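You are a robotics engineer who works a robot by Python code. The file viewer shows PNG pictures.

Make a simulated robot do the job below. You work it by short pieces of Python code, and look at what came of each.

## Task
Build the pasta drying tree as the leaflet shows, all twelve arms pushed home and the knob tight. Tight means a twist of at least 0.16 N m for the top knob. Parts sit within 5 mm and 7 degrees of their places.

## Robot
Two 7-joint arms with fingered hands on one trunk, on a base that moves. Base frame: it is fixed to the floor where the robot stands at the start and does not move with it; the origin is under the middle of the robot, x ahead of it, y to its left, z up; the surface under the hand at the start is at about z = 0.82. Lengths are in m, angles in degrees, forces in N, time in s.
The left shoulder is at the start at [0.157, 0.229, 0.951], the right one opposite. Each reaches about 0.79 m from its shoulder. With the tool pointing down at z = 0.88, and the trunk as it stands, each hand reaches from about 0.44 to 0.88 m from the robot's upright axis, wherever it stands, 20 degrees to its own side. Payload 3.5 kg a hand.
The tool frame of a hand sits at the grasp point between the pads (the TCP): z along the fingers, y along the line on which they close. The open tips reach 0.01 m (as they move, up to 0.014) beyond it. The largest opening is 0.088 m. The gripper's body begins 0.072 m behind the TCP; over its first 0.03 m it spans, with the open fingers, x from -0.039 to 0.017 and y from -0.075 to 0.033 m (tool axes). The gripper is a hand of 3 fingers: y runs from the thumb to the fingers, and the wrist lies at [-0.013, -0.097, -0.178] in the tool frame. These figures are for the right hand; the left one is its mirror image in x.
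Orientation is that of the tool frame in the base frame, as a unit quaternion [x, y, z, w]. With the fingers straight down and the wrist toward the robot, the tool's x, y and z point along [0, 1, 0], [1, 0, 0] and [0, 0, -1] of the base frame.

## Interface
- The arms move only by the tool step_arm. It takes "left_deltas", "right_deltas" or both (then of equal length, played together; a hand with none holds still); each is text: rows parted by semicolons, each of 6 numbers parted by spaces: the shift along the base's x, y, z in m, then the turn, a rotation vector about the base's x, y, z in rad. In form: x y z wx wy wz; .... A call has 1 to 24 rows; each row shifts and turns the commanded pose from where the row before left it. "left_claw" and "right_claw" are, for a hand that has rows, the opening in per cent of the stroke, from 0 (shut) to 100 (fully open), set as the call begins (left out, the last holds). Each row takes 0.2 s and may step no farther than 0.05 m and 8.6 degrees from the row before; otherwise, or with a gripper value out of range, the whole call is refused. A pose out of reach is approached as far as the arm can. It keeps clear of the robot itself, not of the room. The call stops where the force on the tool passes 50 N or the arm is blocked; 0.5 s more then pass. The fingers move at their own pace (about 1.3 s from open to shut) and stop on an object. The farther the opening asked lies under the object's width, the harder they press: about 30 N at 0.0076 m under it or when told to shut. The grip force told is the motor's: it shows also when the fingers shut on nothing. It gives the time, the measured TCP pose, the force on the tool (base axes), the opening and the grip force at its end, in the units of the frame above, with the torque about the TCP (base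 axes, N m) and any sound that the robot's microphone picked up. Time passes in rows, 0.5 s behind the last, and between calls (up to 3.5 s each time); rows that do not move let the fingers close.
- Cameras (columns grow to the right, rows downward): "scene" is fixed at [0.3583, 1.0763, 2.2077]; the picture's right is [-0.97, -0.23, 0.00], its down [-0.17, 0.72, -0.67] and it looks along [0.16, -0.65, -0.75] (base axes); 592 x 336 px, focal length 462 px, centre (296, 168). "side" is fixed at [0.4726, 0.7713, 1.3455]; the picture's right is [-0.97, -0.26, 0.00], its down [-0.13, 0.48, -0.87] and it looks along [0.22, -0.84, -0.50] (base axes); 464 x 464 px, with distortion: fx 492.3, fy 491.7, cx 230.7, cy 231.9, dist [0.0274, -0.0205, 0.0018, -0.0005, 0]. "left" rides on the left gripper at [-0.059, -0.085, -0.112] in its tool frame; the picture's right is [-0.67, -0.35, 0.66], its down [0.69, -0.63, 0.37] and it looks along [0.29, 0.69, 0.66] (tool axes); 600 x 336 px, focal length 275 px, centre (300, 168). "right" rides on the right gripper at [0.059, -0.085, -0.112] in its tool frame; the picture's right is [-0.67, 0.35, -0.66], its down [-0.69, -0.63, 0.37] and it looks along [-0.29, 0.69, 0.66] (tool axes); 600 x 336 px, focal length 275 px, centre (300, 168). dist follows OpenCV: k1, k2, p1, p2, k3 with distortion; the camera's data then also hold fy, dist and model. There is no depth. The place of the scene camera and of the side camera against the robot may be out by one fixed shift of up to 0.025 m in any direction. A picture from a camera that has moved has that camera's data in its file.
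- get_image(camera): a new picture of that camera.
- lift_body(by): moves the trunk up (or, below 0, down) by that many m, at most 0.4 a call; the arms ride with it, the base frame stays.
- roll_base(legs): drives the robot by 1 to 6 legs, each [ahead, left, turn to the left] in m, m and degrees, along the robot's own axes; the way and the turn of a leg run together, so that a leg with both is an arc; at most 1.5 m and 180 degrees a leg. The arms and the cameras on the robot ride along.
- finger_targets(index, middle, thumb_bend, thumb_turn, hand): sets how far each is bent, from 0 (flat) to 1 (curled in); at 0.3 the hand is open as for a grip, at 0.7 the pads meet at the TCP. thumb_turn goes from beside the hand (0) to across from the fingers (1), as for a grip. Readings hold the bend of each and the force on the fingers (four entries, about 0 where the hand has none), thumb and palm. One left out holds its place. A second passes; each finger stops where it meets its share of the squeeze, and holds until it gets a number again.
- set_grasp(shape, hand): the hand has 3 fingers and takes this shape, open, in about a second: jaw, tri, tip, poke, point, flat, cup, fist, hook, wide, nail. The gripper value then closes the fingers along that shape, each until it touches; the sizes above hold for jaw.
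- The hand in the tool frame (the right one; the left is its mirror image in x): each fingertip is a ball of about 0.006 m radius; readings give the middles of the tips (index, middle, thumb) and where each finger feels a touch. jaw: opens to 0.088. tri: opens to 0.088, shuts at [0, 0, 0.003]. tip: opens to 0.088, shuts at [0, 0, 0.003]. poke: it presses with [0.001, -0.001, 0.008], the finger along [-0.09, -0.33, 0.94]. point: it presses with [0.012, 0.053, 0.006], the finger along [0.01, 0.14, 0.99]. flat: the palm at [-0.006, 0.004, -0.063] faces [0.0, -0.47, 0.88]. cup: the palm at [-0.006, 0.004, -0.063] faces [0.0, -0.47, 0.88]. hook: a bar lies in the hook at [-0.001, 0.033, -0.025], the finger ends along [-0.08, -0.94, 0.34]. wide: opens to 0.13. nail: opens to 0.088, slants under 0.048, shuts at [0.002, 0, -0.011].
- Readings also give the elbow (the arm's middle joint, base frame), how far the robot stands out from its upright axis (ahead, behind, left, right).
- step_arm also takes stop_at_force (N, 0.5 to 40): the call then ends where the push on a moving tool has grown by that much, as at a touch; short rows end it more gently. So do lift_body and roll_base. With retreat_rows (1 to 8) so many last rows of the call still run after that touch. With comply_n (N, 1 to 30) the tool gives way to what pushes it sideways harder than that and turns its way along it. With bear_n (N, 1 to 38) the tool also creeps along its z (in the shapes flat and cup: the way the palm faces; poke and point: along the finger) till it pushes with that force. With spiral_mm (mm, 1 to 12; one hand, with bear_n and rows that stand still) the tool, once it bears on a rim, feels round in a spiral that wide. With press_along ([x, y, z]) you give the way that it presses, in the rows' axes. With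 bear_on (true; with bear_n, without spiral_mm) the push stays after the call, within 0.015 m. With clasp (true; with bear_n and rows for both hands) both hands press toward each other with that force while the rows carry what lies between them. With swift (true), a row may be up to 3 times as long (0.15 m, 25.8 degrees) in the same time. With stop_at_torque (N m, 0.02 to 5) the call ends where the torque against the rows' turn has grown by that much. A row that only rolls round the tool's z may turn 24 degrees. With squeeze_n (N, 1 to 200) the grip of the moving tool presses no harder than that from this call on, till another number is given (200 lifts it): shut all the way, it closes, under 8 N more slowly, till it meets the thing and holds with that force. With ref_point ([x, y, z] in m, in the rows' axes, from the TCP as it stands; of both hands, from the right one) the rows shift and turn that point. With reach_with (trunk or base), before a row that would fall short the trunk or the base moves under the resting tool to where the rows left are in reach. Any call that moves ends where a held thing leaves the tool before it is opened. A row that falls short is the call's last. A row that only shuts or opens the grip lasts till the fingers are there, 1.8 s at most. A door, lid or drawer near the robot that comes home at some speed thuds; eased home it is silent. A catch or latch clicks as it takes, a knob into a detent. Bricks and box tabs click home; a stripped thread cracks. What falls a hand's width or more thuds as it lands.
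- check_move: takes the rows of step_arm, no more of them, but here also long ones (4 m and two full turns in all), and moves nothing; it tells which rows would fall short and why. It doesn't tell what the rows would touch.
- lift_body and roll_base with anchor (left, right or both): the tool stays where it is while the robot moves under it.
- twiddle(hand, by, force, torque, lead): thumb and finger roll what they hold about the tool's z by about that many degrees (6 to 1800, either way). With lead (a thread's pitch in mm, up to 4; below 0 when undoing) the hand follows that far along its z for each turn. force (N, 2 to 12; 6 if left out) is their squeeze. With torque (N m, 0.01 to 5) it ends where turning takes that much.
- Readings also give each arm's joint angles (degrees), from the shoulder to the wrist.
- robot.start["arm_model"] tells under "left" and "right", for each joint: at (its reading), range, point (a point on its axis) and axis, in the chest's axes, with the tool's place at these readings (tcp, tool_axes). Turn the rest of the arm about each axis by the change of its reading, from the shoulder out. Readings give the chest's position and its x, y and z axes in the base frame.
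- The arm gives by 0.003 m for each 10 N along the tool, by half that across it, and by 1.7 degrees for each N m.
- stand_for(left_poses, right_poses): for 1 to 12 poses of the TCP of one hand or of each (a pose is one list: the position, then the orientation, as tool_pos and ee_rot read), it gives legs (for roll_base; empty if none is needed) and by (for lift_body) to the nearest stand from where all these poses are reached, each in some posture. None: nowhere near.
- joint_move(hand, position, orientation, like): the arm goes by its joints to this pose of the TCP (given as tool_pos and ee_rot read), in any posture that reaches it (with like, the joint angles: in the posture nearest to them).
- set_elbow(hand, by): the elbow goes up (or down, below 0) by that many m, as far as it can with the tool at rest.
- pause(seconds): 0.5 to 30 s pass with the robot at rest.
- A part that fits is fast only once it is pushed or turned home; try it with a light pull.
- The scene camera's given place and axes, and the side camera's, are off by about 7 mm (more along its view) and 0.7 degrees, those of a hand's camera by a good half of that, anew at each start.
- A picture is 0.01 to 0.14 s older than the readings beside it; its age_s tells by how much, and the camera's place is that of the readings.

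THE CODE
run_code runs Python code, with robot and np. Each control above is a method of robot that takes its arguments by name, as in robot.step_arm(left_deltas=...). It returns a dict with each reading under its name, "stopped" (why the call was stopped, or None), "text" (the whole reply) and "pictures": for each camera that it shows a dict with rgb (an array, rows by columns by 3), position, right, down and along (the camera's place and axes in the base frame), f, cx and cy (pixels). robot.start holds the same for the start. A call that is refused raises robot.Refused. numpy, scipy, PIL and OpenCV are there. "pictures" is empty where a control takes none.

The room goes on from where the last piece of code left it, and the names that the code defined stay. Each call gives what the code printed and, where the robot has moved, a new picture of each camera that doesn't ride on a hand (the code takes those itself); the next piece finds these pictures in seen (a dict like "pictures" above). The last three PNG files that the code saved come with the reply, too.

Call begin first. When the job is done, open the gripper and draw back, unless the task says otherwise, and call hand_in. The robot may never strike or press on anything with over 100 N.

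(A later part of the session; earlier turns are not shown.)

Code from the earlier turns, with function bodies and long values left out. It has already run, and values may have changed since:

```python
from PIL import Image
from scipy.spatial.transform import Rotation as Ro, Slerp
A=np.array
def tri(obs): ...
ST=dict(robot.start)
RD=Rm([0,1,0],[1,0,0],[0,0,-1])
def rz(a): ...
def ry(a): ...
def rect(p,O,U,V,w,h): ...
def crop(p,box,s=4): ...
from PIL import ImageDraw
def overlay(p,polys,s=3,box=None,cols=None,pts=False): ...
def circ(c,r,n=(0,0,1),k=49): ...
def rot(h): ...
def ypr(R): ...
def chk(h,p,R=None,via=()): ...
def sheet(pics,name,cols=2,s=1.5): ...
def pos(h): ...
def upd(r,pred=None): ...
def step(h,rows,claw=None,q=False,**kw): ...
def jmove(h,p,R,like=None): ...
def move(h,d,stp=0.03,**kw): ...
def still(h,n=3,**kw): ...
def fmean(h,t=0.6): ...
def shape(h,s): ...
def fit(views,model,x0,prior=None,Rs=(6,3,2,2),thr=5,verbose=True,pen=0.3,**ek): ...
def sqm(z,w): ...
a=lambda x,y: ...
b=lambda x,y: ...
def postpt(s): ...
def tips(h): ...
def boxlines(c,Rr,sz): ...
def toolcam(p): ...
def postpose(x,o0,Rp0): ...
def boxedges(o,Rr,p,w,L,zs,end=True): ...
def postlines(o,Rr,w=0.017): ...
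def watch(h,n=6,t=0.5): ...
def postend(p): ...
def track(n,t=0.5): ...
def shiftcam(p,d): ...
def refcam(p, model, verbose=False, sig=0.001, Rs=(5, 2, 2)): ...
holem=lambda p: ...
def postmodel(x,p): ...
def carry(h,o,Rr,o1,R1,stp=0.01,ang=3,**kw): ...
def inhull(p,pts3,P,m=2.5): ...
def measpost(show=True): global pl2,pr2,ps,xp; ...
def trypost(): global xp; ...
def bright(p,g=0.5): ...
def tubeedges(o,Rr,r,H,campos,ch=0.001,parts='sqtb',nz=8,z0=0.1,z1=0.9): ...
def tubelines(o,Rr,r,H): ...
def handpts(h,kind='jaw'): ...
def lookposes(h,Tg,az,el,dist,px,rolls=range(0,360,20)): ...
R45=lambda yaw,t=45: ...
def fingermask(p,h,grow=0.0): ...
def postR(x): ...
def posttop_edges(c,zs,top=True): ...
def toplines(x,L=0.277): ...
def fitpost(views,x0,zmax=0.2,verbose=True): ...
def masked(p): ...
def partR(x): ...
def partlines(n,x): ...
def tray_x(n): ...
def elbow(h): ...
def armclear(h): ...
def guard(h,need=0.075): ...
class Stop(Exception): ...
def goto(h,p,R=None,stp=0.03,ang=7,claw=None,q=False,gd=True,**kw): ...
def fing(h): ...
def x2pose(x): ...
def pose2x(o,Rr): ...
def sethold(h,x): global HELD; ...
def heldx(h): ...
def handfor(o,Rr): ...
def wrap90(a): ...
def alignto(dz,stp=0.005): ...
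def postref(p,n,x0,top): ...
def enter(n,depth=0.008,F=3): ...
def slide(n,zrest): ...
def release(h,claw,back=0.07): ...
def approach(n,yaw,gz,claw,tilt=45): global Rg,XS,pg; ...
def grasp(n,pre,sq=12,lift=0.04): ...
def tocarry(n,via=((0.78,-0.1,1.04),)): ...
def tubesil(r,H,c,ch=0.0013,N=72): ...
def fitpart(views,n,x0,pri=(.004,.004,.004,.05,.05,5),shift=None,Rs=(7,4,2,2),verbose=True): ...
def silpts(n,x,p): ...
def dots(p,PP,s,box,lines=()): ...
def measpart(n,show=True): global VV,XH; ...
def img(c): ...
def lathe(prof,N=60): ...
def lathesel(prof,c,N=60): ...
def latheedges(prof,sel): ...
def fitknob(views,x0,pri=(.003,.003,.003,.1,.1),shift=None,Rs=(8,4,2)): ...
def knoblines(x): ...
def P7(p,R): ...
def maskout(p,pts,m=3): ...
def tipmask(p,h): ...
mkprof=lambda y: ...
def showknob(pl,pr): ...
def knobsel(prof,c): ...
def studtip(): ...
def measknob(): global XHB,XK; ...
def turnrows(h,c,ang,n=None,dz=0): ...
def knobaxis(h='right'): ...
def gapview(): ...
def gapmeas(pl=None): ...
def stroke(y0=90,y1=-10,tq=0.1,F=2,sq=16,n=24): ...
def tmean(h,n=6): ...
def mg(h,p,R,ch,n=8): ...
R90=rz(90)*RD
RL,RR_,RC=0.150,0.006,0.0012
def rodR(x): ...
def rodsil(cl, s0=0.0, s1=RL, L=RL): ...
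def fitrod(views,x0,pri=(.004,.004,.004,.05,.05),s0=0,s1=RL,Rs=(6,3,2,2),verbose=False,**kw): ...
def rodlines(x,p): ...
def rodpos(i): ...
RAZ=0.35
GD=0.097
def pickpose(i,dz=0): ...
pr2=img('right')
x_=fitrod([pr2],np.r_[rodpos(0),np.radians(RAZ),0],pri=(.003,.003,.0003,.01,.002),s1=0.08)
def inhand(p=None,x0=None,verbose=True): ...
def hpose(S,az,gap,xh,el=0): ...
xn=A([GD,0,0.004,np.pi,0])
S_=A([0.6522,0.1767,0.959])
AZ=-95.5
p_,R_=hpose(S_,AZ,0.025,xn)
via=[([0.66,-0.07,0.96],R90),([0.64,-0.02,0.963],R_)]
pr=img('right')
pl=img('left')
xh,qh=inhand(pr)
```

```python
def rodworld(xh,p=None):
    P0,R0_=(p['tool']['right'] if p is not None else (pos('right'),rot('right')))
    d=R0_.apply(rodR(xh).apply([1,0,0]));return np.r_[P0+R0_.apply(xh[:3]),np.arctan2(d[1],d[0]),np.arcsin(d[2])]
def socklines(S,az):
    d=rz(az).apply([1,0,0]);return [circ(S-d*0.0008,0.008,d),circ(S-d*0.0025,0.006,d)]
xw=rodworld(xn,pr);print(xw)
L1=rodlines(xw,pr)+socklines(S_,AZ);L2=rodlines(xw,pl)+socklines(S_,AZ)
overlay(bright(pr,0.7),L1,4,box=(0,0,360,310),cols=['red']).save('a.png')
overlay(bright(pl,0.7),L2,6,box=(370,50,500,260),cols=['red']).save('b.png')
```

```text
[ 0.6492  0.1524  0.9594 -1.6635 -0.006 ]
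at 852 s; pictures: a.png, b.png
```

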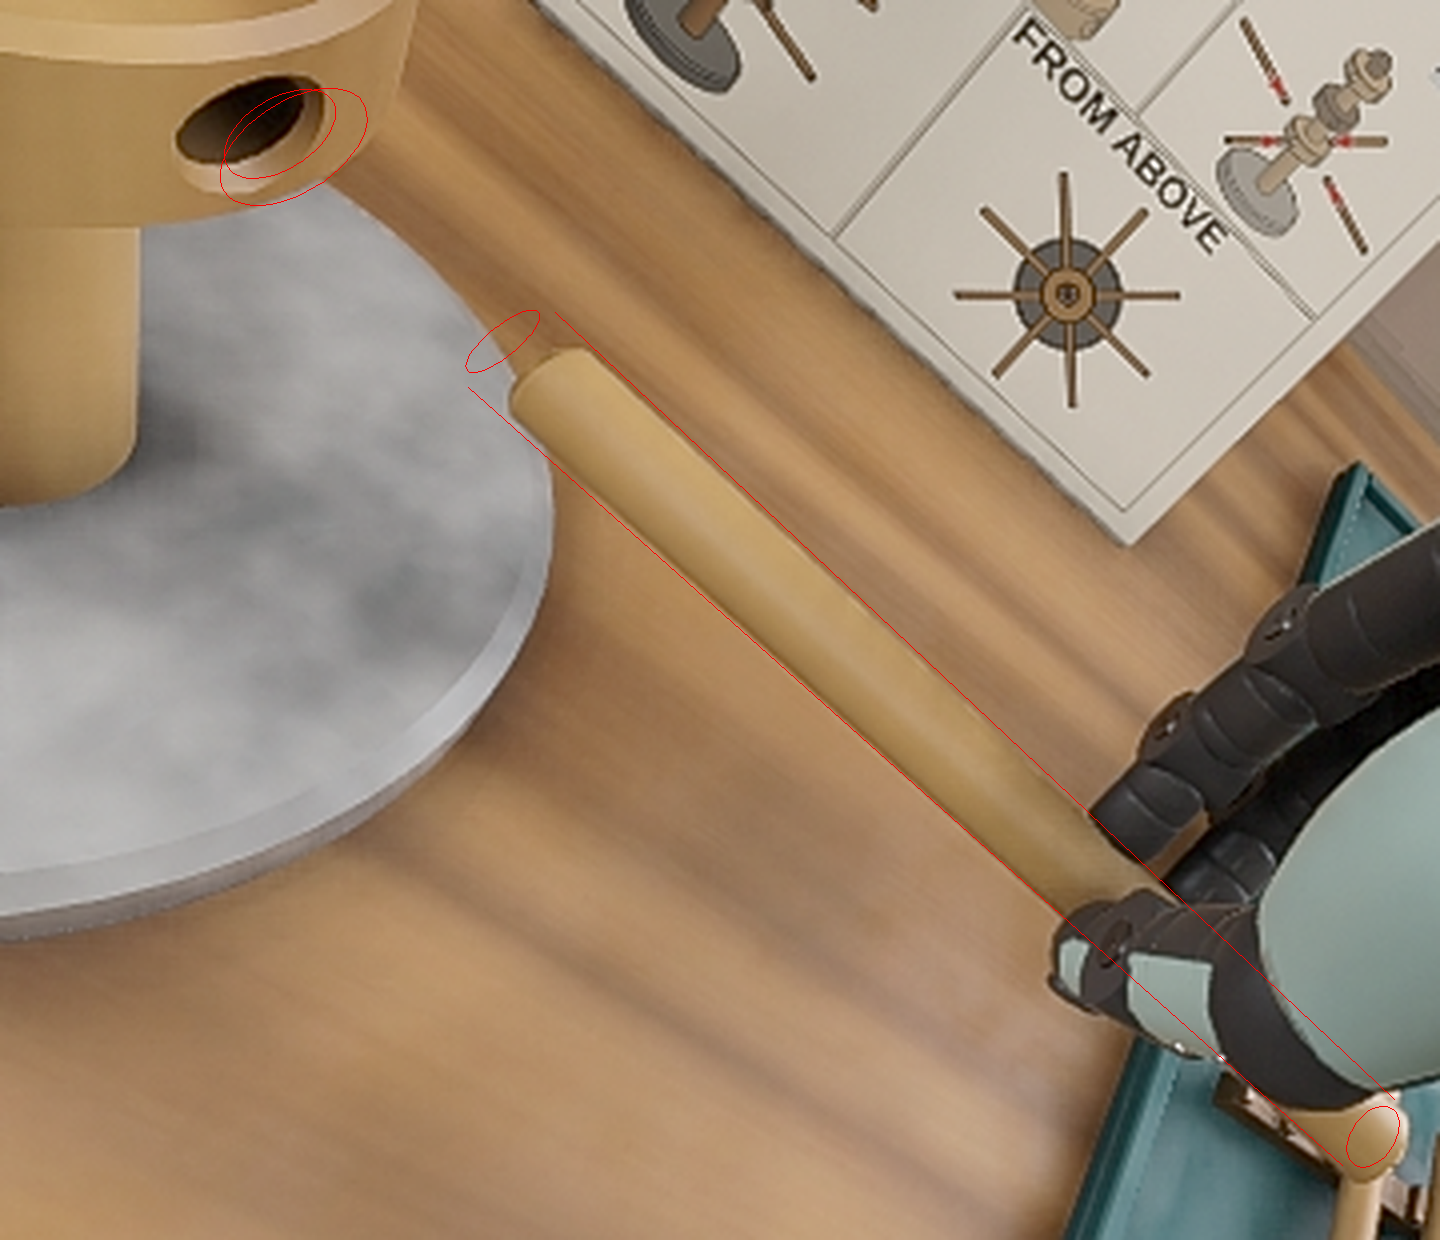

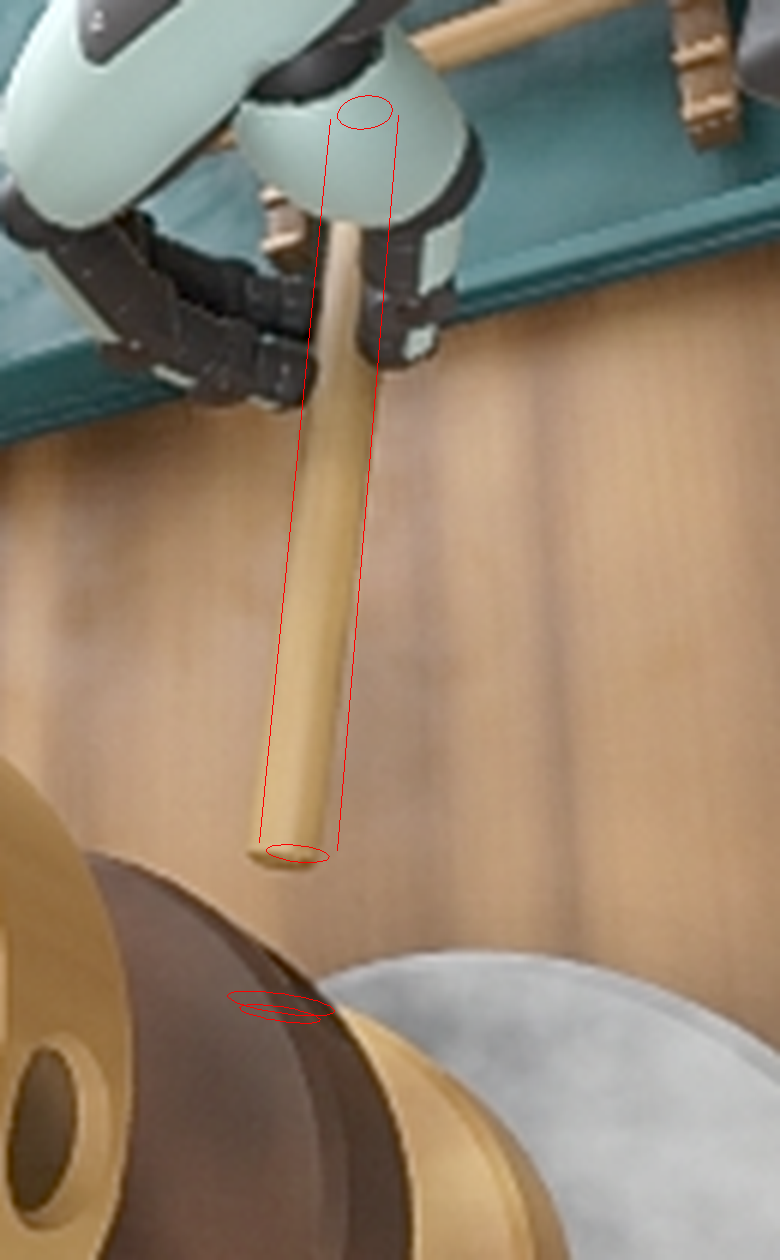

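```python
def inhand(p=None,x0=None,verbose=True,Rs=(12,6),pri=(.005,.0003,.002,.03,.1)):
    p=p or img('right');q=toolcam(p);q.pop('mask',None);tp=A(p['tips']['right'])
    yc=0.5*(tp[:2,1].mean()+tp[2,1])
    x0=A([GD,yc,0.004,np.pi,0]) if x0 is None else A(x0)
    def un(y):
        d=rodR(y).apply([1,0,0]);return np.r_[A([0,y[1],y[2]])+d*(y[0]/d[0]),y[3:]]
    def solve(x,RR):
        cl=rodR(x).inv().apply(q['position']-x[:3]);P,T=rodsil(cl)
        keep=(P[:,0]<x[0]-0.018)|(P[:,0]>RL-0.002);P,T=P[keep],T[keep]
        e=P[:,0]<0.002;P,T=np.r_[P,P[e]],np.r_[T,T[e]]
        d=rodR(x).apply([1,0,0]);g=x[:3]-d*x[0]/d[0]
        y=fit([q],lambda y,p:(un(y)[:3]+rodR(y).apply(P),rodR(y).apply(T)),np.r_[x[0],yc,g[2],x[3:]],prior=pri,Rs=RR,verbose=False,thr=2)
        return un(y),y
    x,y=solve(x0,Rs);x,y=solve(x,(3,2,2))
    if verbose: print('in hand: tip',(x[:3]*1000).round(1),'grip yz',(y[1:3]*1000).round(1),'az,el',np.degrees(x[3]-np.pi).round(2),np.degrees(x[4]).round(2))
    return x,q
g0=A([0.096,0.003,0.013,np.pi+0.03,-0.09])
xh1,q1_=inhand(pr,g0,Rs=(6,4))
upd(robot.pause(seconds=5));prb=img('right');xh2,q2_=inhand(prb,xh1,Rs=(6,4))
sheet([overlay(bright(q,0.7),rodlines(x,q),4,box=(110,70,360,310),cols=['red']) for x,q in((xh1,q1_),(xh2,q2_))],'a.png',2,0.95)
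crop(bright(prb,0.7),(20,0,110,70),12).save('b.png')
```

```text
in hand: tip [94.7  7.7 16.1] grip yz [1.1 7.3] az,el 3.94 -5.32
in hand: tip [96.9 17.8 32.6] grip yz [0.9 8.1] az,el 9.92 -13.99
at 857 s; pictures: scene, side, a.png, b.png
```

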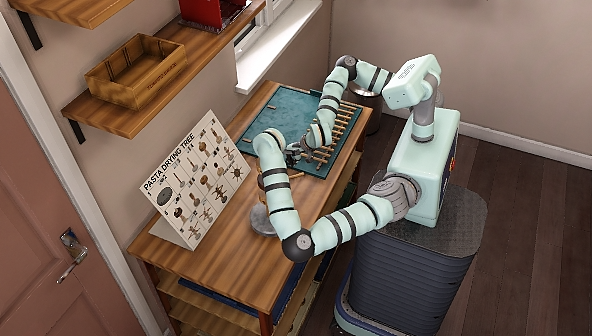

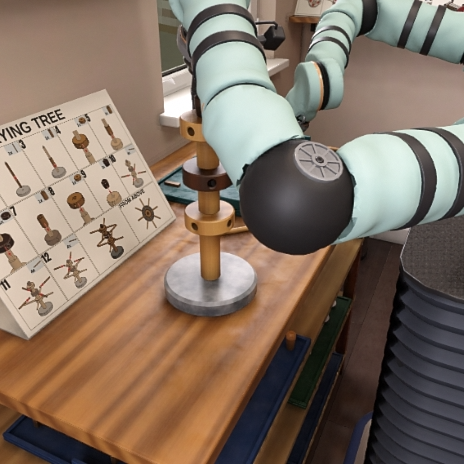

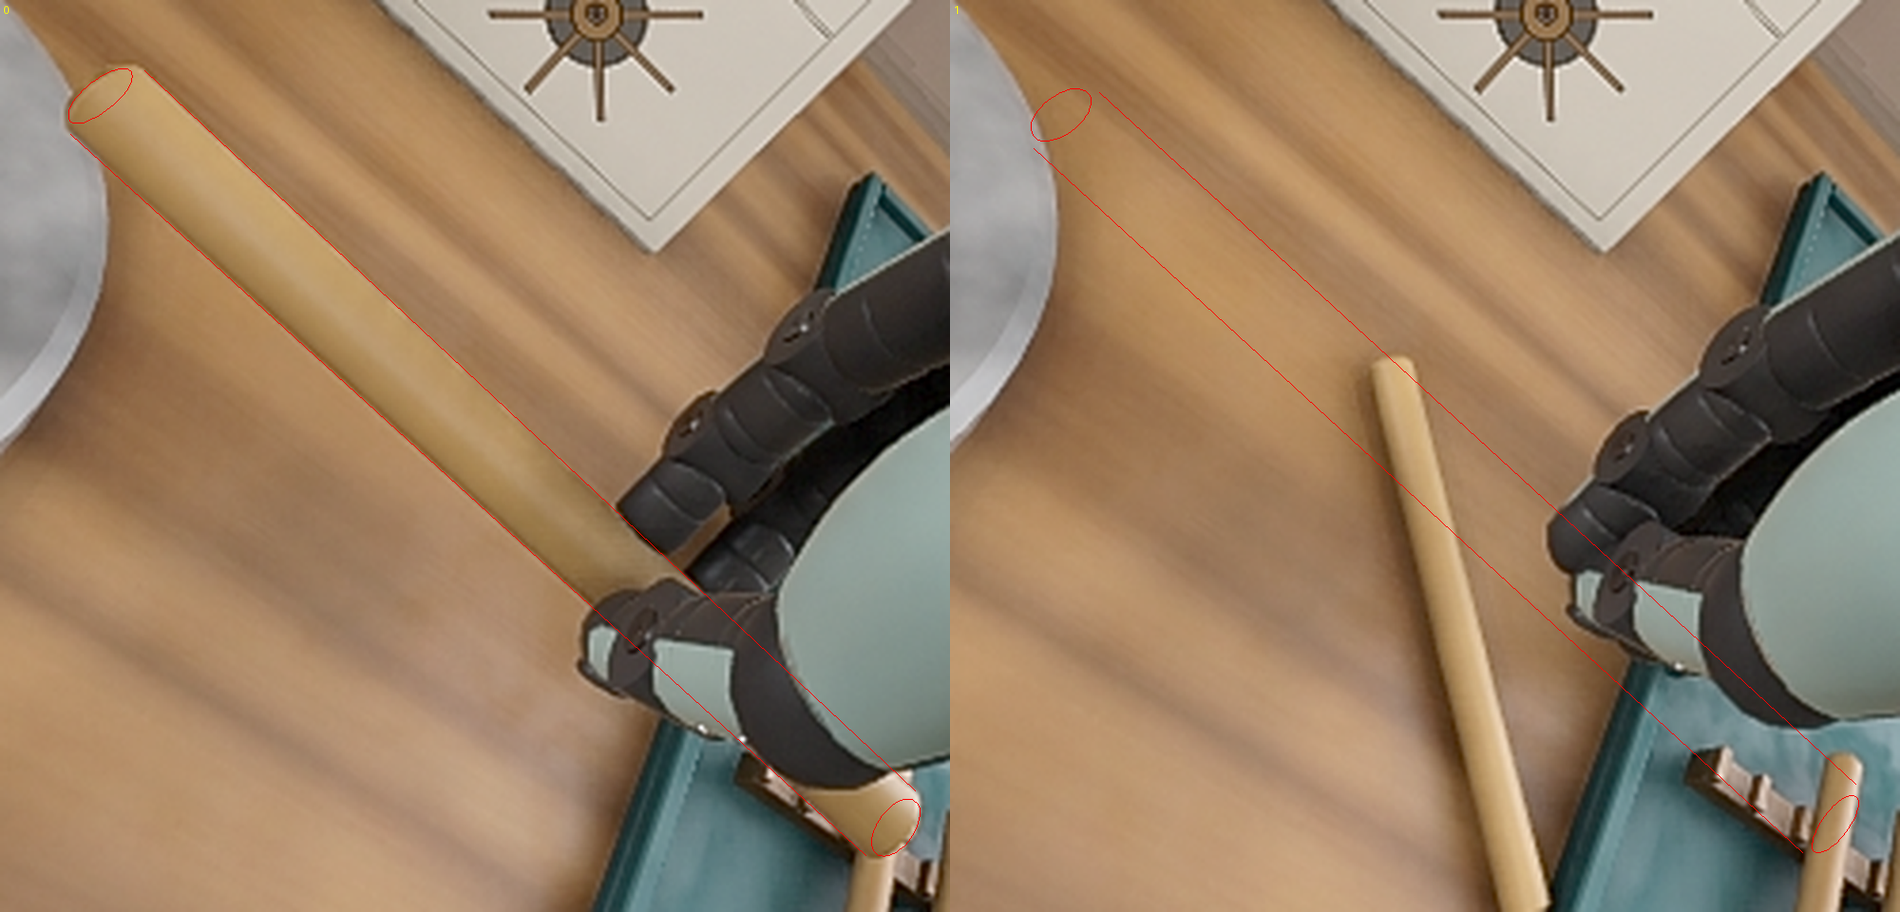

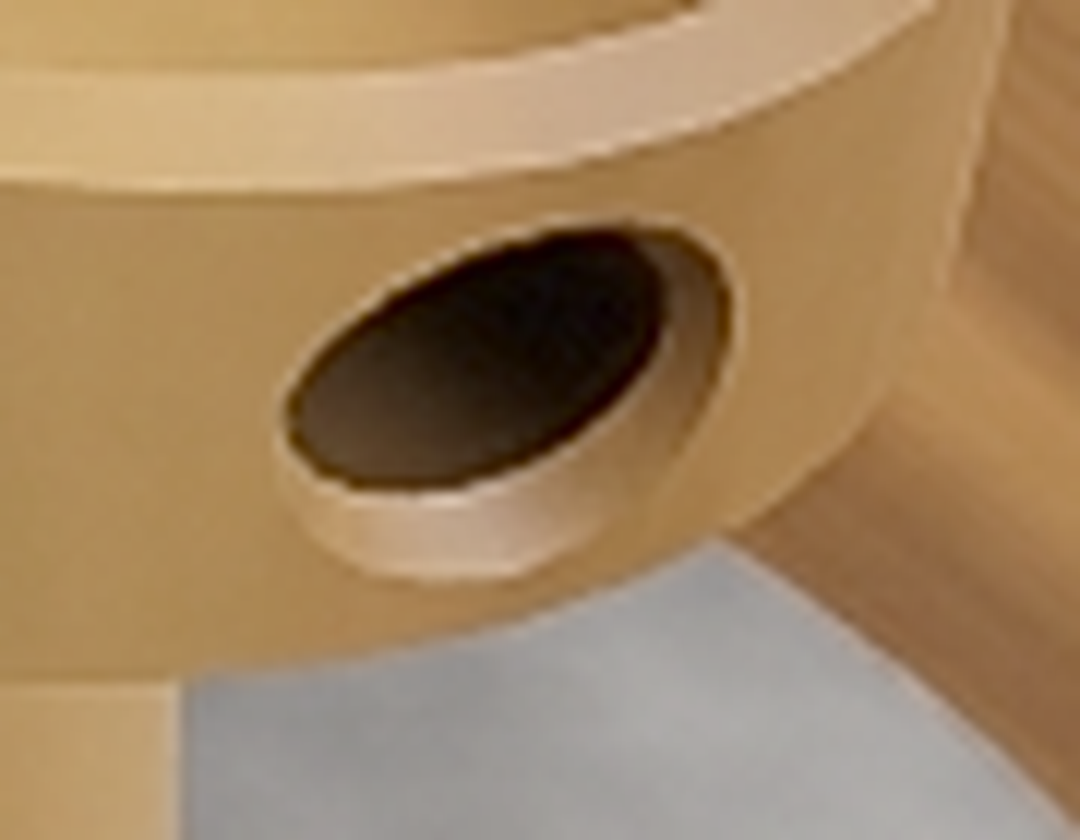

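```python
print(ST['text'][-400:]);fing('right')
pa=img('right');upd(robot.pause(seconds=1.5));pb=img('right');pl=img('left')
print(np.abs(pa['rgb'].astype(int)-prb['rgb']).mean(),np.abs(pa['rgb'].astype(int)-pb['rgb']).mean())
sheet([prb,pb,pl],'a.png',2,1.6)
```

```text
_joint angles: [111.1, 27.0, -89.8, 105.6, 95.3, -100.3, 142.8]
right_elbow: [0.4991, -0.3232, 1.2279]
trunk travel left (down, up): [-0.218, 0.237]
robot x, y, heading: [0.1789, -0.0386, -10.8]
stands out: [0.523, 0.246, 0.562, 0.304]
chest position: [0.1962, -0.0381, 1.1407]
chest axes: [[0.9709, -0.1858, -0.1511], [0.1878, 0.9822, -0.0012], [0.1486, -0.0272, 0.9885]]
heard: thud
stops so far: 1
  tips [[0.0071, 0.0036, 0.0027], [-0.0083, 0.0012, 0.0027], [-0.0002, 0.0001, 0.0007]] F [0.0, 0.1, 0.1, 0.1] touch [[0.0058, 0.0042, 0.0046], [-0.009, 0.0056, 0.0033], [-0.0003, -0.0058, 0.0035]]
4.958660714285714 9.088969907407407
at 858 s; pictures: scene, side, a.png
```

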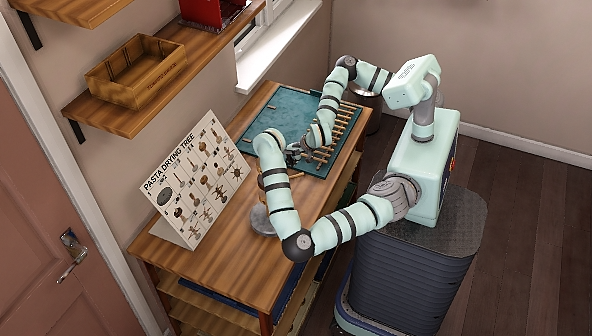

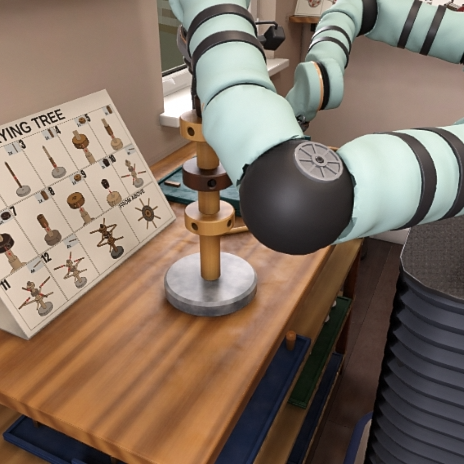

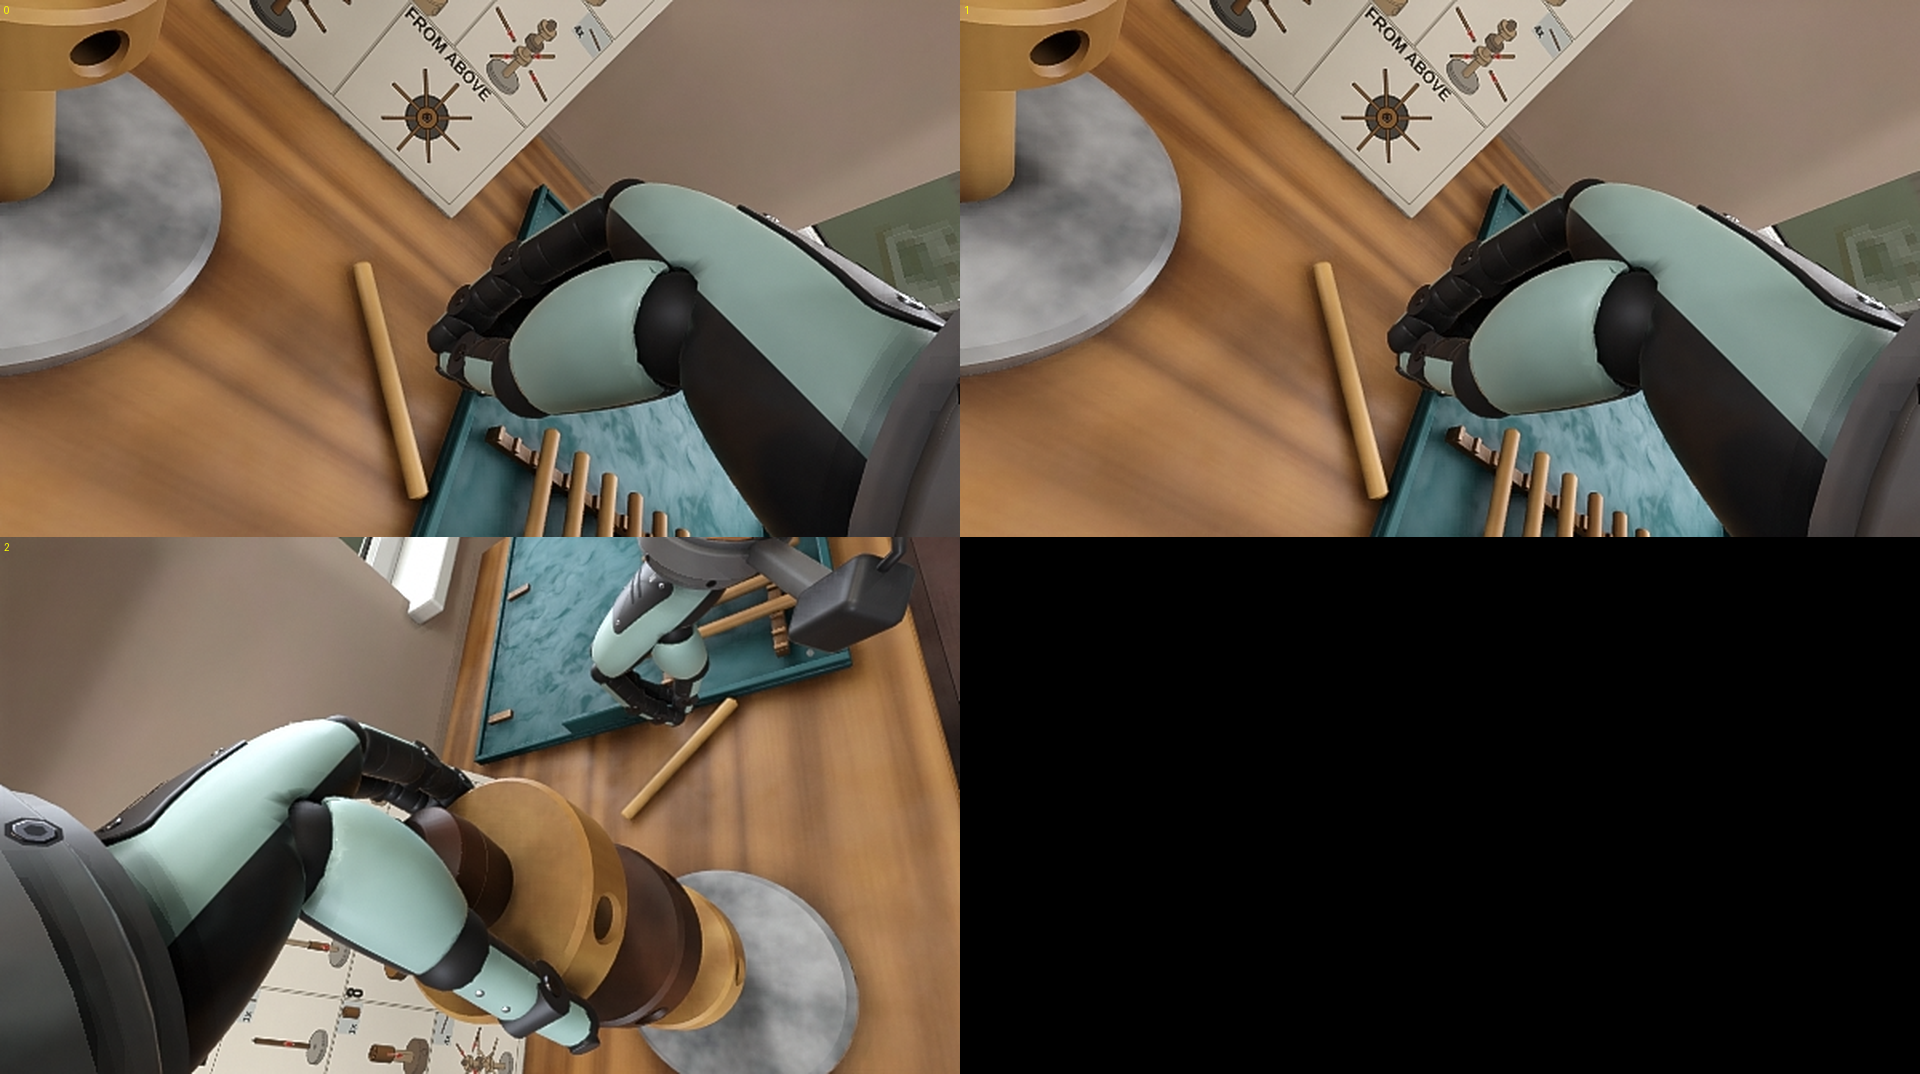

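```python
pl=img('left');cl=pl['position'];P_=A([0.615,0.075,1.06]);d=(cl-P_)/np.linalg.norm(cl-P_)
R0_=rz(np.degrees(np.arctan2(d[1],d[0]))-90)*RD;Rv=Ro.align_vectors([d],[R0_.apply([1,0,0])])[0]*R0_
via=[([0.63,0.03,1.0],rot('right'))]
print(cl,ypr(Rv),chk('right',P_,Rv,via=via))
goto('right',*via[0],claw=28,q=True);goto('right',P_,Rv,stop_at_force=5)
def side(p,s=8):
    P0,R0_=p['tool']['right'];im=Image.fromarray(rect(bright(p,0.5),P0+R0_.apply([0,-0.06,-0.09]),R0_.apply([0,0.14,0]),R0_.apply([0,0,0.11]),560,440))
    d=ImageDraw.Draw(im)
    for t in p['tips']['right']:
        x,y=(t[1]+0.06)*4000,(t[2]+0.09)*4000;d.ellipse([x-24,y-24,x+24,y+24],outline='red')
    d.line([230,360,250,360],fill='lime');d.line([240,350,240,370],fill='lime');return im
ims=[]
for c_ in(28,10):
    still('right',2,claw=c_,q=True);ims.append(side(img('left')));print(ST['right_bend']);fing('right')
for s_ in('tri','tip','nail'):
    shape('right',s_);still('right',3,claw=12,q=True);ims.append(side(img('left')));print(s_,ST['right_bend']);fing('right')
shape('right','jaw');still('right',2,claw=28,q=True)
sheet(ims,'a.png',3,1.1)
```

```text
[0.5559 0.245  1.2297] [19.2  0.  43.3] every row is in reach
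right t=862 pos [0.6154 0.0746 1.0601] ypr [19.2 -0.3 43.2] F [-0.3 -0.7  0.7] T [ 0.   -0.01 -0.02] open 0.0227 grip 0.1 q [87, 48, -63, 120, 77, -56, 110] | stops so far: 1
   elbow [ 0.532 -0.368  1.155] clear 0.234
[0.59, 0.59, 0.6, 1.0]
  tips [[0.0048, 0.0175, 0.003], [-0.0097, 0.0176, 0.0033], [-0.0001, -0.0191, 0.0029]] F [0.1, 0.1, 0.0, 0.0] touch [[0.0058, 0.0042, 0.0046], [-0.009, 0.0056, 0.0033], [-0.0003, -0.0058, 0.0035]]
[0.66, 0.65, 0.66, 1.0]
  tips [[0.0049, 0.0094, 0.0028], [-0.01, 0.0107, 0.0037], [-0.0007, -0.0103, 0.0021]] F [0.0, 0.0, 0.0, 0.0] touch [[0.0058, 0.0042, 0.0046], [-0.009, 0.0056, 0.0033], [-0.0003, -0.0058, 0.0035]]
tri [0.65, 0.65, 0.65, 1.0]
  tips [[0.0068, 0.0112, 0.0034], [-0.007, 0.0108, 0.0026], [-0.0003, -0.0115, 0.001]] F [0.1, 0.0, 0.0, 0.0] touch [[0.0058, 0.0042, 0.0046], [-0.009, 0.0056, 0.0033], [-0.0003, -0.0058, 0.0035]]
tip [0.65, 0.93, 0.66, 1.0]
  tips [[-0.0003, 0.0105, 0.0028], [-0.0064, -0.0026, -0.0391], [-0.0005, -0.0122, 0.0034]] F [0.0, 0.1, 0.1, 0.1] touch [[0.0058, 0.0042, 0.0046], [-0.009, 0.0056, 0.0033], [-0.0003, -0.0058, 0.0035]]
nail [0.73, 0.93, 0.5, 1.0]
  tips [[0.0019, 0.0125, -0.0096], [-0.0064, -0.0026, -0.0391], [0.0022, -0.0117, -0.0106]] F [0.0, 0.1, 0.0, 0.1] touch [[0.0058, 0.0042, 0.0046], [-0.009, 0.0056, 0.0033], [-0.0003, -0.0058, 0.0035]]
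at 878 s; pictures: scene, side, a.png
```

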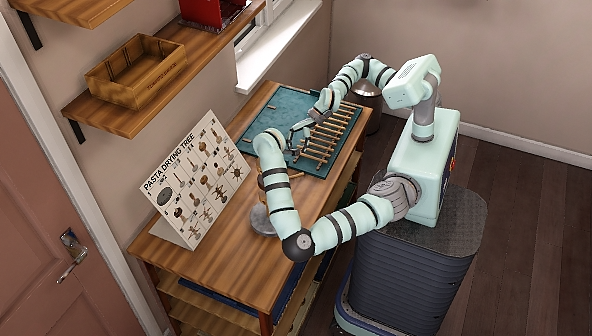

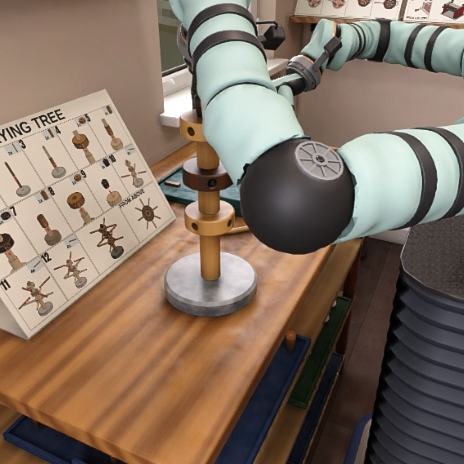

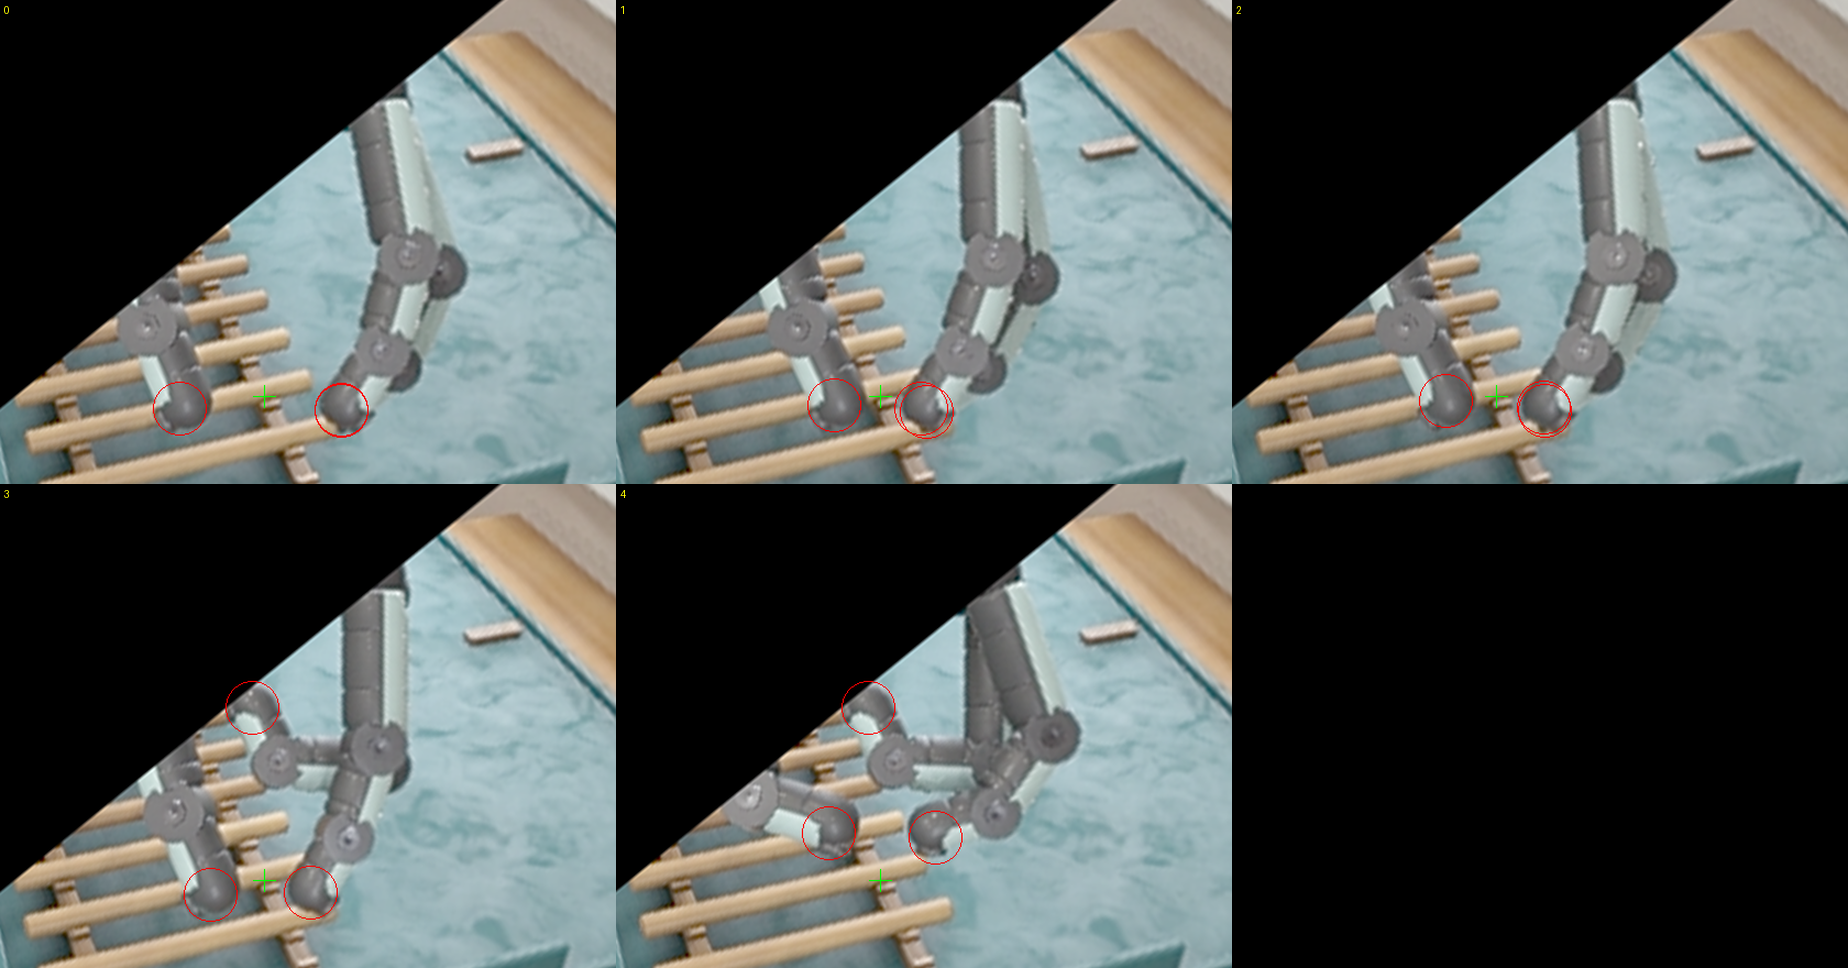

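```python
GD=0.075;xn=A([GD,0,0.002,np.pi,0])
p_,R_=hpose(S_,AZ,0.015,xn)
goto('right',[0.63,0.04,1.0],R_,claw=28,q=True)
SV=[]
for dp,dy in(([-0.02,-0.01,0.0],25),([0,-0.015,-0.03],0),([0,0,0],0)):
    goto('right',p_+dp,rz(dy)*R_,stp=0.02,stop_at_force=4);still('right',1,q=True);SV.append(img('right'))
pl=img('left')
sheet(SV+[pl],'a.png',2,1.6)
```

```text
right t=884 pos [0.6242 0.0775 0.9611] ypr [19.6 -0.5 -0.3] F [ 0.1 -0.6  0.7] T [0.   0.   0.01] open 0.0248 grip 0.0 q [104, 29, -84, 110, 83, -89, 117] | stops so far: 1
   elbow [ 0.558 -0.248  1.198] clear 0.240
right t=886 pos [0.6436 0.0719 0.9309] ypr [-5.4  0.3  0.1] F [ 0.6 -0.4  1. ] T [-0.01  0.01  0.05] open 0.0248 grip 0.1 q [107, 22, -91, 101, 91, -99, 143] | stops so far: 1
   elbow [ 0.557 -0.206  1.199] clear 0.221
right t=888 pos [0.643  0.0876 0.961 ] ypr [-5.7  0.   0.2] F [-0.4 -0.2 -0.6] T [-0.02  0.01  0.  ] open 0.0248 grip 0.1 q [110, 20, -88, 98, 96, -102, 142] | stops so far: 1
   elbow [ 0.553 -0.193  1.216] clear 0.245
at 888 s; pictures: scene, side, a.png
```

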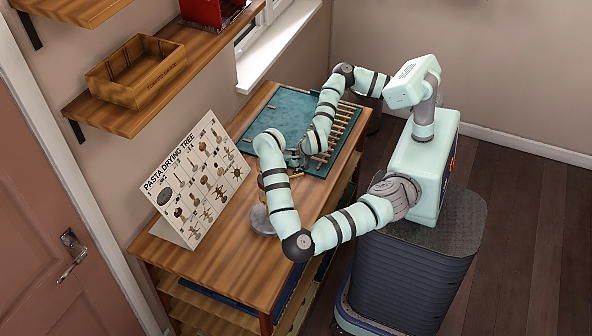

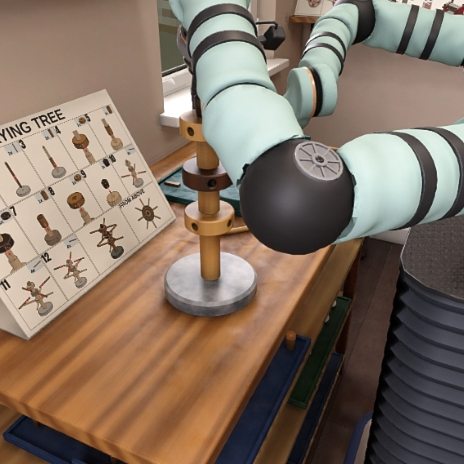

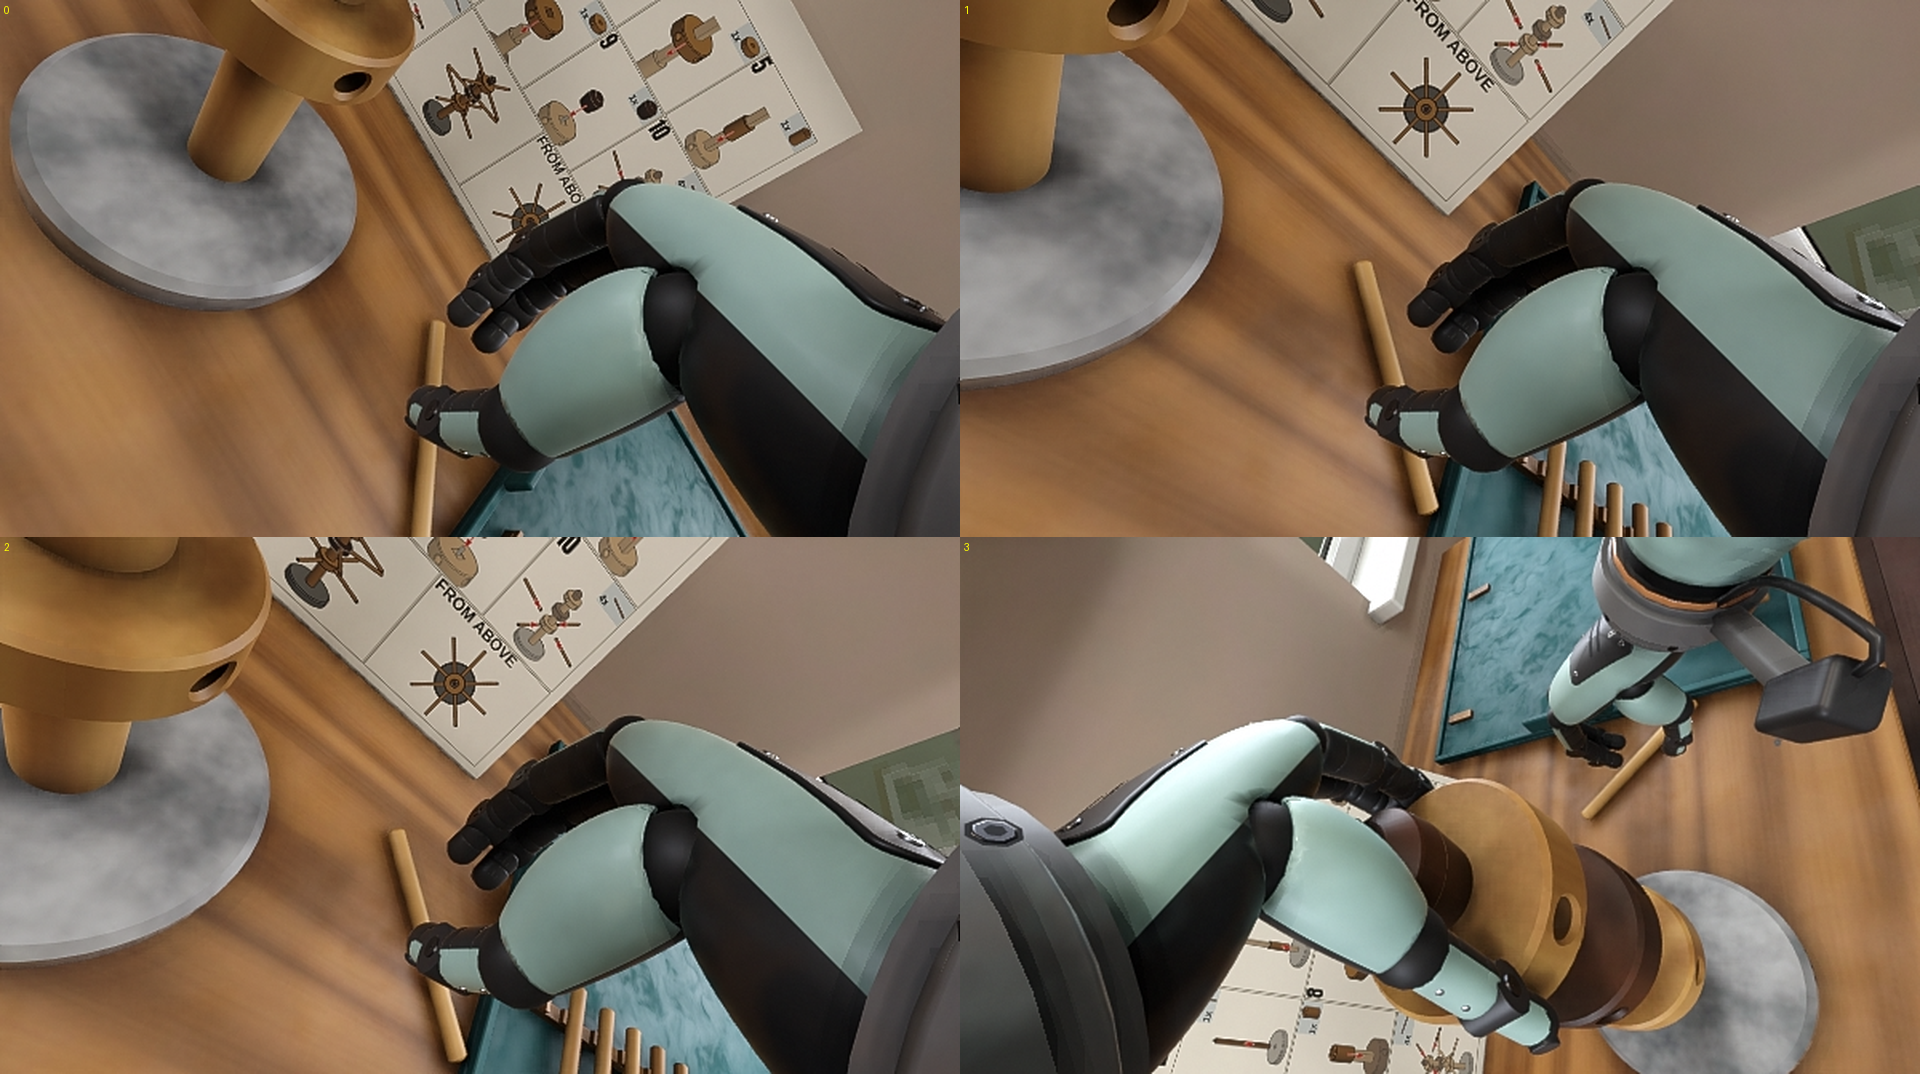

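```python
HG=dict(c=0.0025,ri=0.0064,xi=0.0372)
def hubcurves(cl,g=None,socks=(0,)):
    g=g or HG;c,ri,xi=g['c'],g['ri'],g['xi'];R0=0.04;h2=0.013
    a0=np.arctan2(cl[1],cl[0]);da=np.arccos(R0/np.hypot(*cl[:2]));C=[]
    def arc(r,z,a1,a2,n):
        a=np.linspace(a1,a2,n);return np.c_[r*np.cos(a),r*np.sin(a),np.full(n,z)]
    C.append(arc(R0,h2-c,a0-da*.97,a0+da*.97,30));C.append(arc(R0-c,h2,a0-da*.9,a0+da*.9,24));C.append(arc(R0,-h2+c,a0-da*.95,a0+da*.95,30))
    for sg in(1,-1): C.append(A([[R0*np.cos(a0+sg*da),R0*np.sin(a0+sg*da),z] for z in np.linspace(-h2+c+.002,h2-c-.002,8)]))
    for s_ in socks:
        Rs=rz(s_);c2=Rs.inv().apply(cl)
        if c2[0]<0.042: continue
        a=np.linspace(0,2*np.pi,37);x=np.full(37,R0)
        for i in range(6): rho=ri+(x-xi);x=np.sqrt(R0**2-(rho*np.cos(a))**2)
        C.append(Rs.apply(np.c_[x,rho*np.cos(a),rho*np.sin(a)]))
        b0=np.arctan2(c2[2],c2[1])+np.pi;b=b0+np.linspace(-1.1,1.1,18)
        C.append(Rs.apply(np.c_[np.full(18,xi),ri*np.cos(b),ri*np.sin(b)]))
    return C
def hubR(x): return Ro.from_rotvec([x[4],x[5],0])*rz(x[3])
def hublines(x,p,socks=(0,)): return [x[:3]+hubR(x).apply(c) for c in hubcurves(hubR(x).inv().apply(p['position']-x[:3]),None,socks)]
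def c2pt(C): return np.concatenate(C),np.concatenate([np.gradient(c,axis=0)/np.linalg.norm(np.gradient(c,axis=0),axis=1)[:,None] for c in C])
def fithub(views,x0,pri=(.004,.004,.002,5,.01,.01),Rs=(6,3,2,1.5),socks=(0,),verbose=False):
    x=A(x0,float)
    for RR in(Rs[:2],Rs[1:]):
        loc={id(p):c2pt(hubcurves(hubR(x).inv().apply(p['position']-x[:3]),None,socks)) for p in views}
        x=fit(views,lambda x,p:(x[:3]+hubR(x).apply(loc[id(p)][0]),hubR(x).apply(loc[id(p)][1])),x,prior=pri,Rs=RR,verbose=verbose,thr=2.5)
    return x
def sock(x): return x[:3]+hubR(x).apply([0.04,0,0])
obs=[(prb,62,31),(SV[0],351/1.6,84/1.6),(SV[2],214/1.6,(680-537)/1.6)]
print(tri(obs))
X_,_=tri(obs);x0=np.r_[X_-rz(-96).apply([0.039,0,0]),-96,0,0];print(x0)
ims=[]
for p in[prb]+SV:
    x_=fithub([p],x0);print(x_[:4],np.degrees(x_[4:]).round(2),'sock',sock(x_))
    ims.append(overlay(bright(p,0.7),hublines(x_,p),3,box=(0,0,280,130),cols=['red']))
sheet(ims,'a.png',2,1.15)
```

```text
(array([0.6511, 0.1808, 0.9591]), [array([1.4, 0.3]), array([-0. , -0.5]), array([-0.8,  0.4])])
[  0.6552   0.2196   0.9591 -96.       0.       0.    ]
[  0.6664   0.226    0.9416 -99.1795] [-6.21  1.2 ] sock [0.6601 0.1867 0.946 ]
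[  0.6578   0.2197   0.9562 -96.6067] [-1.64  1.57] sock [0.6532 0.18   0.9575]
[  0.6693   0.2263   0.9422 -98.0181] [-5.98 -3.  ] sock [0.6636 0.1869 0.946 ]
[  0.6602   0.2209   0.9518 -97.6329] [-1.83  2.64] sock [0.655  0.1812 0.9533]
at 888 s; pictures: a.png
```

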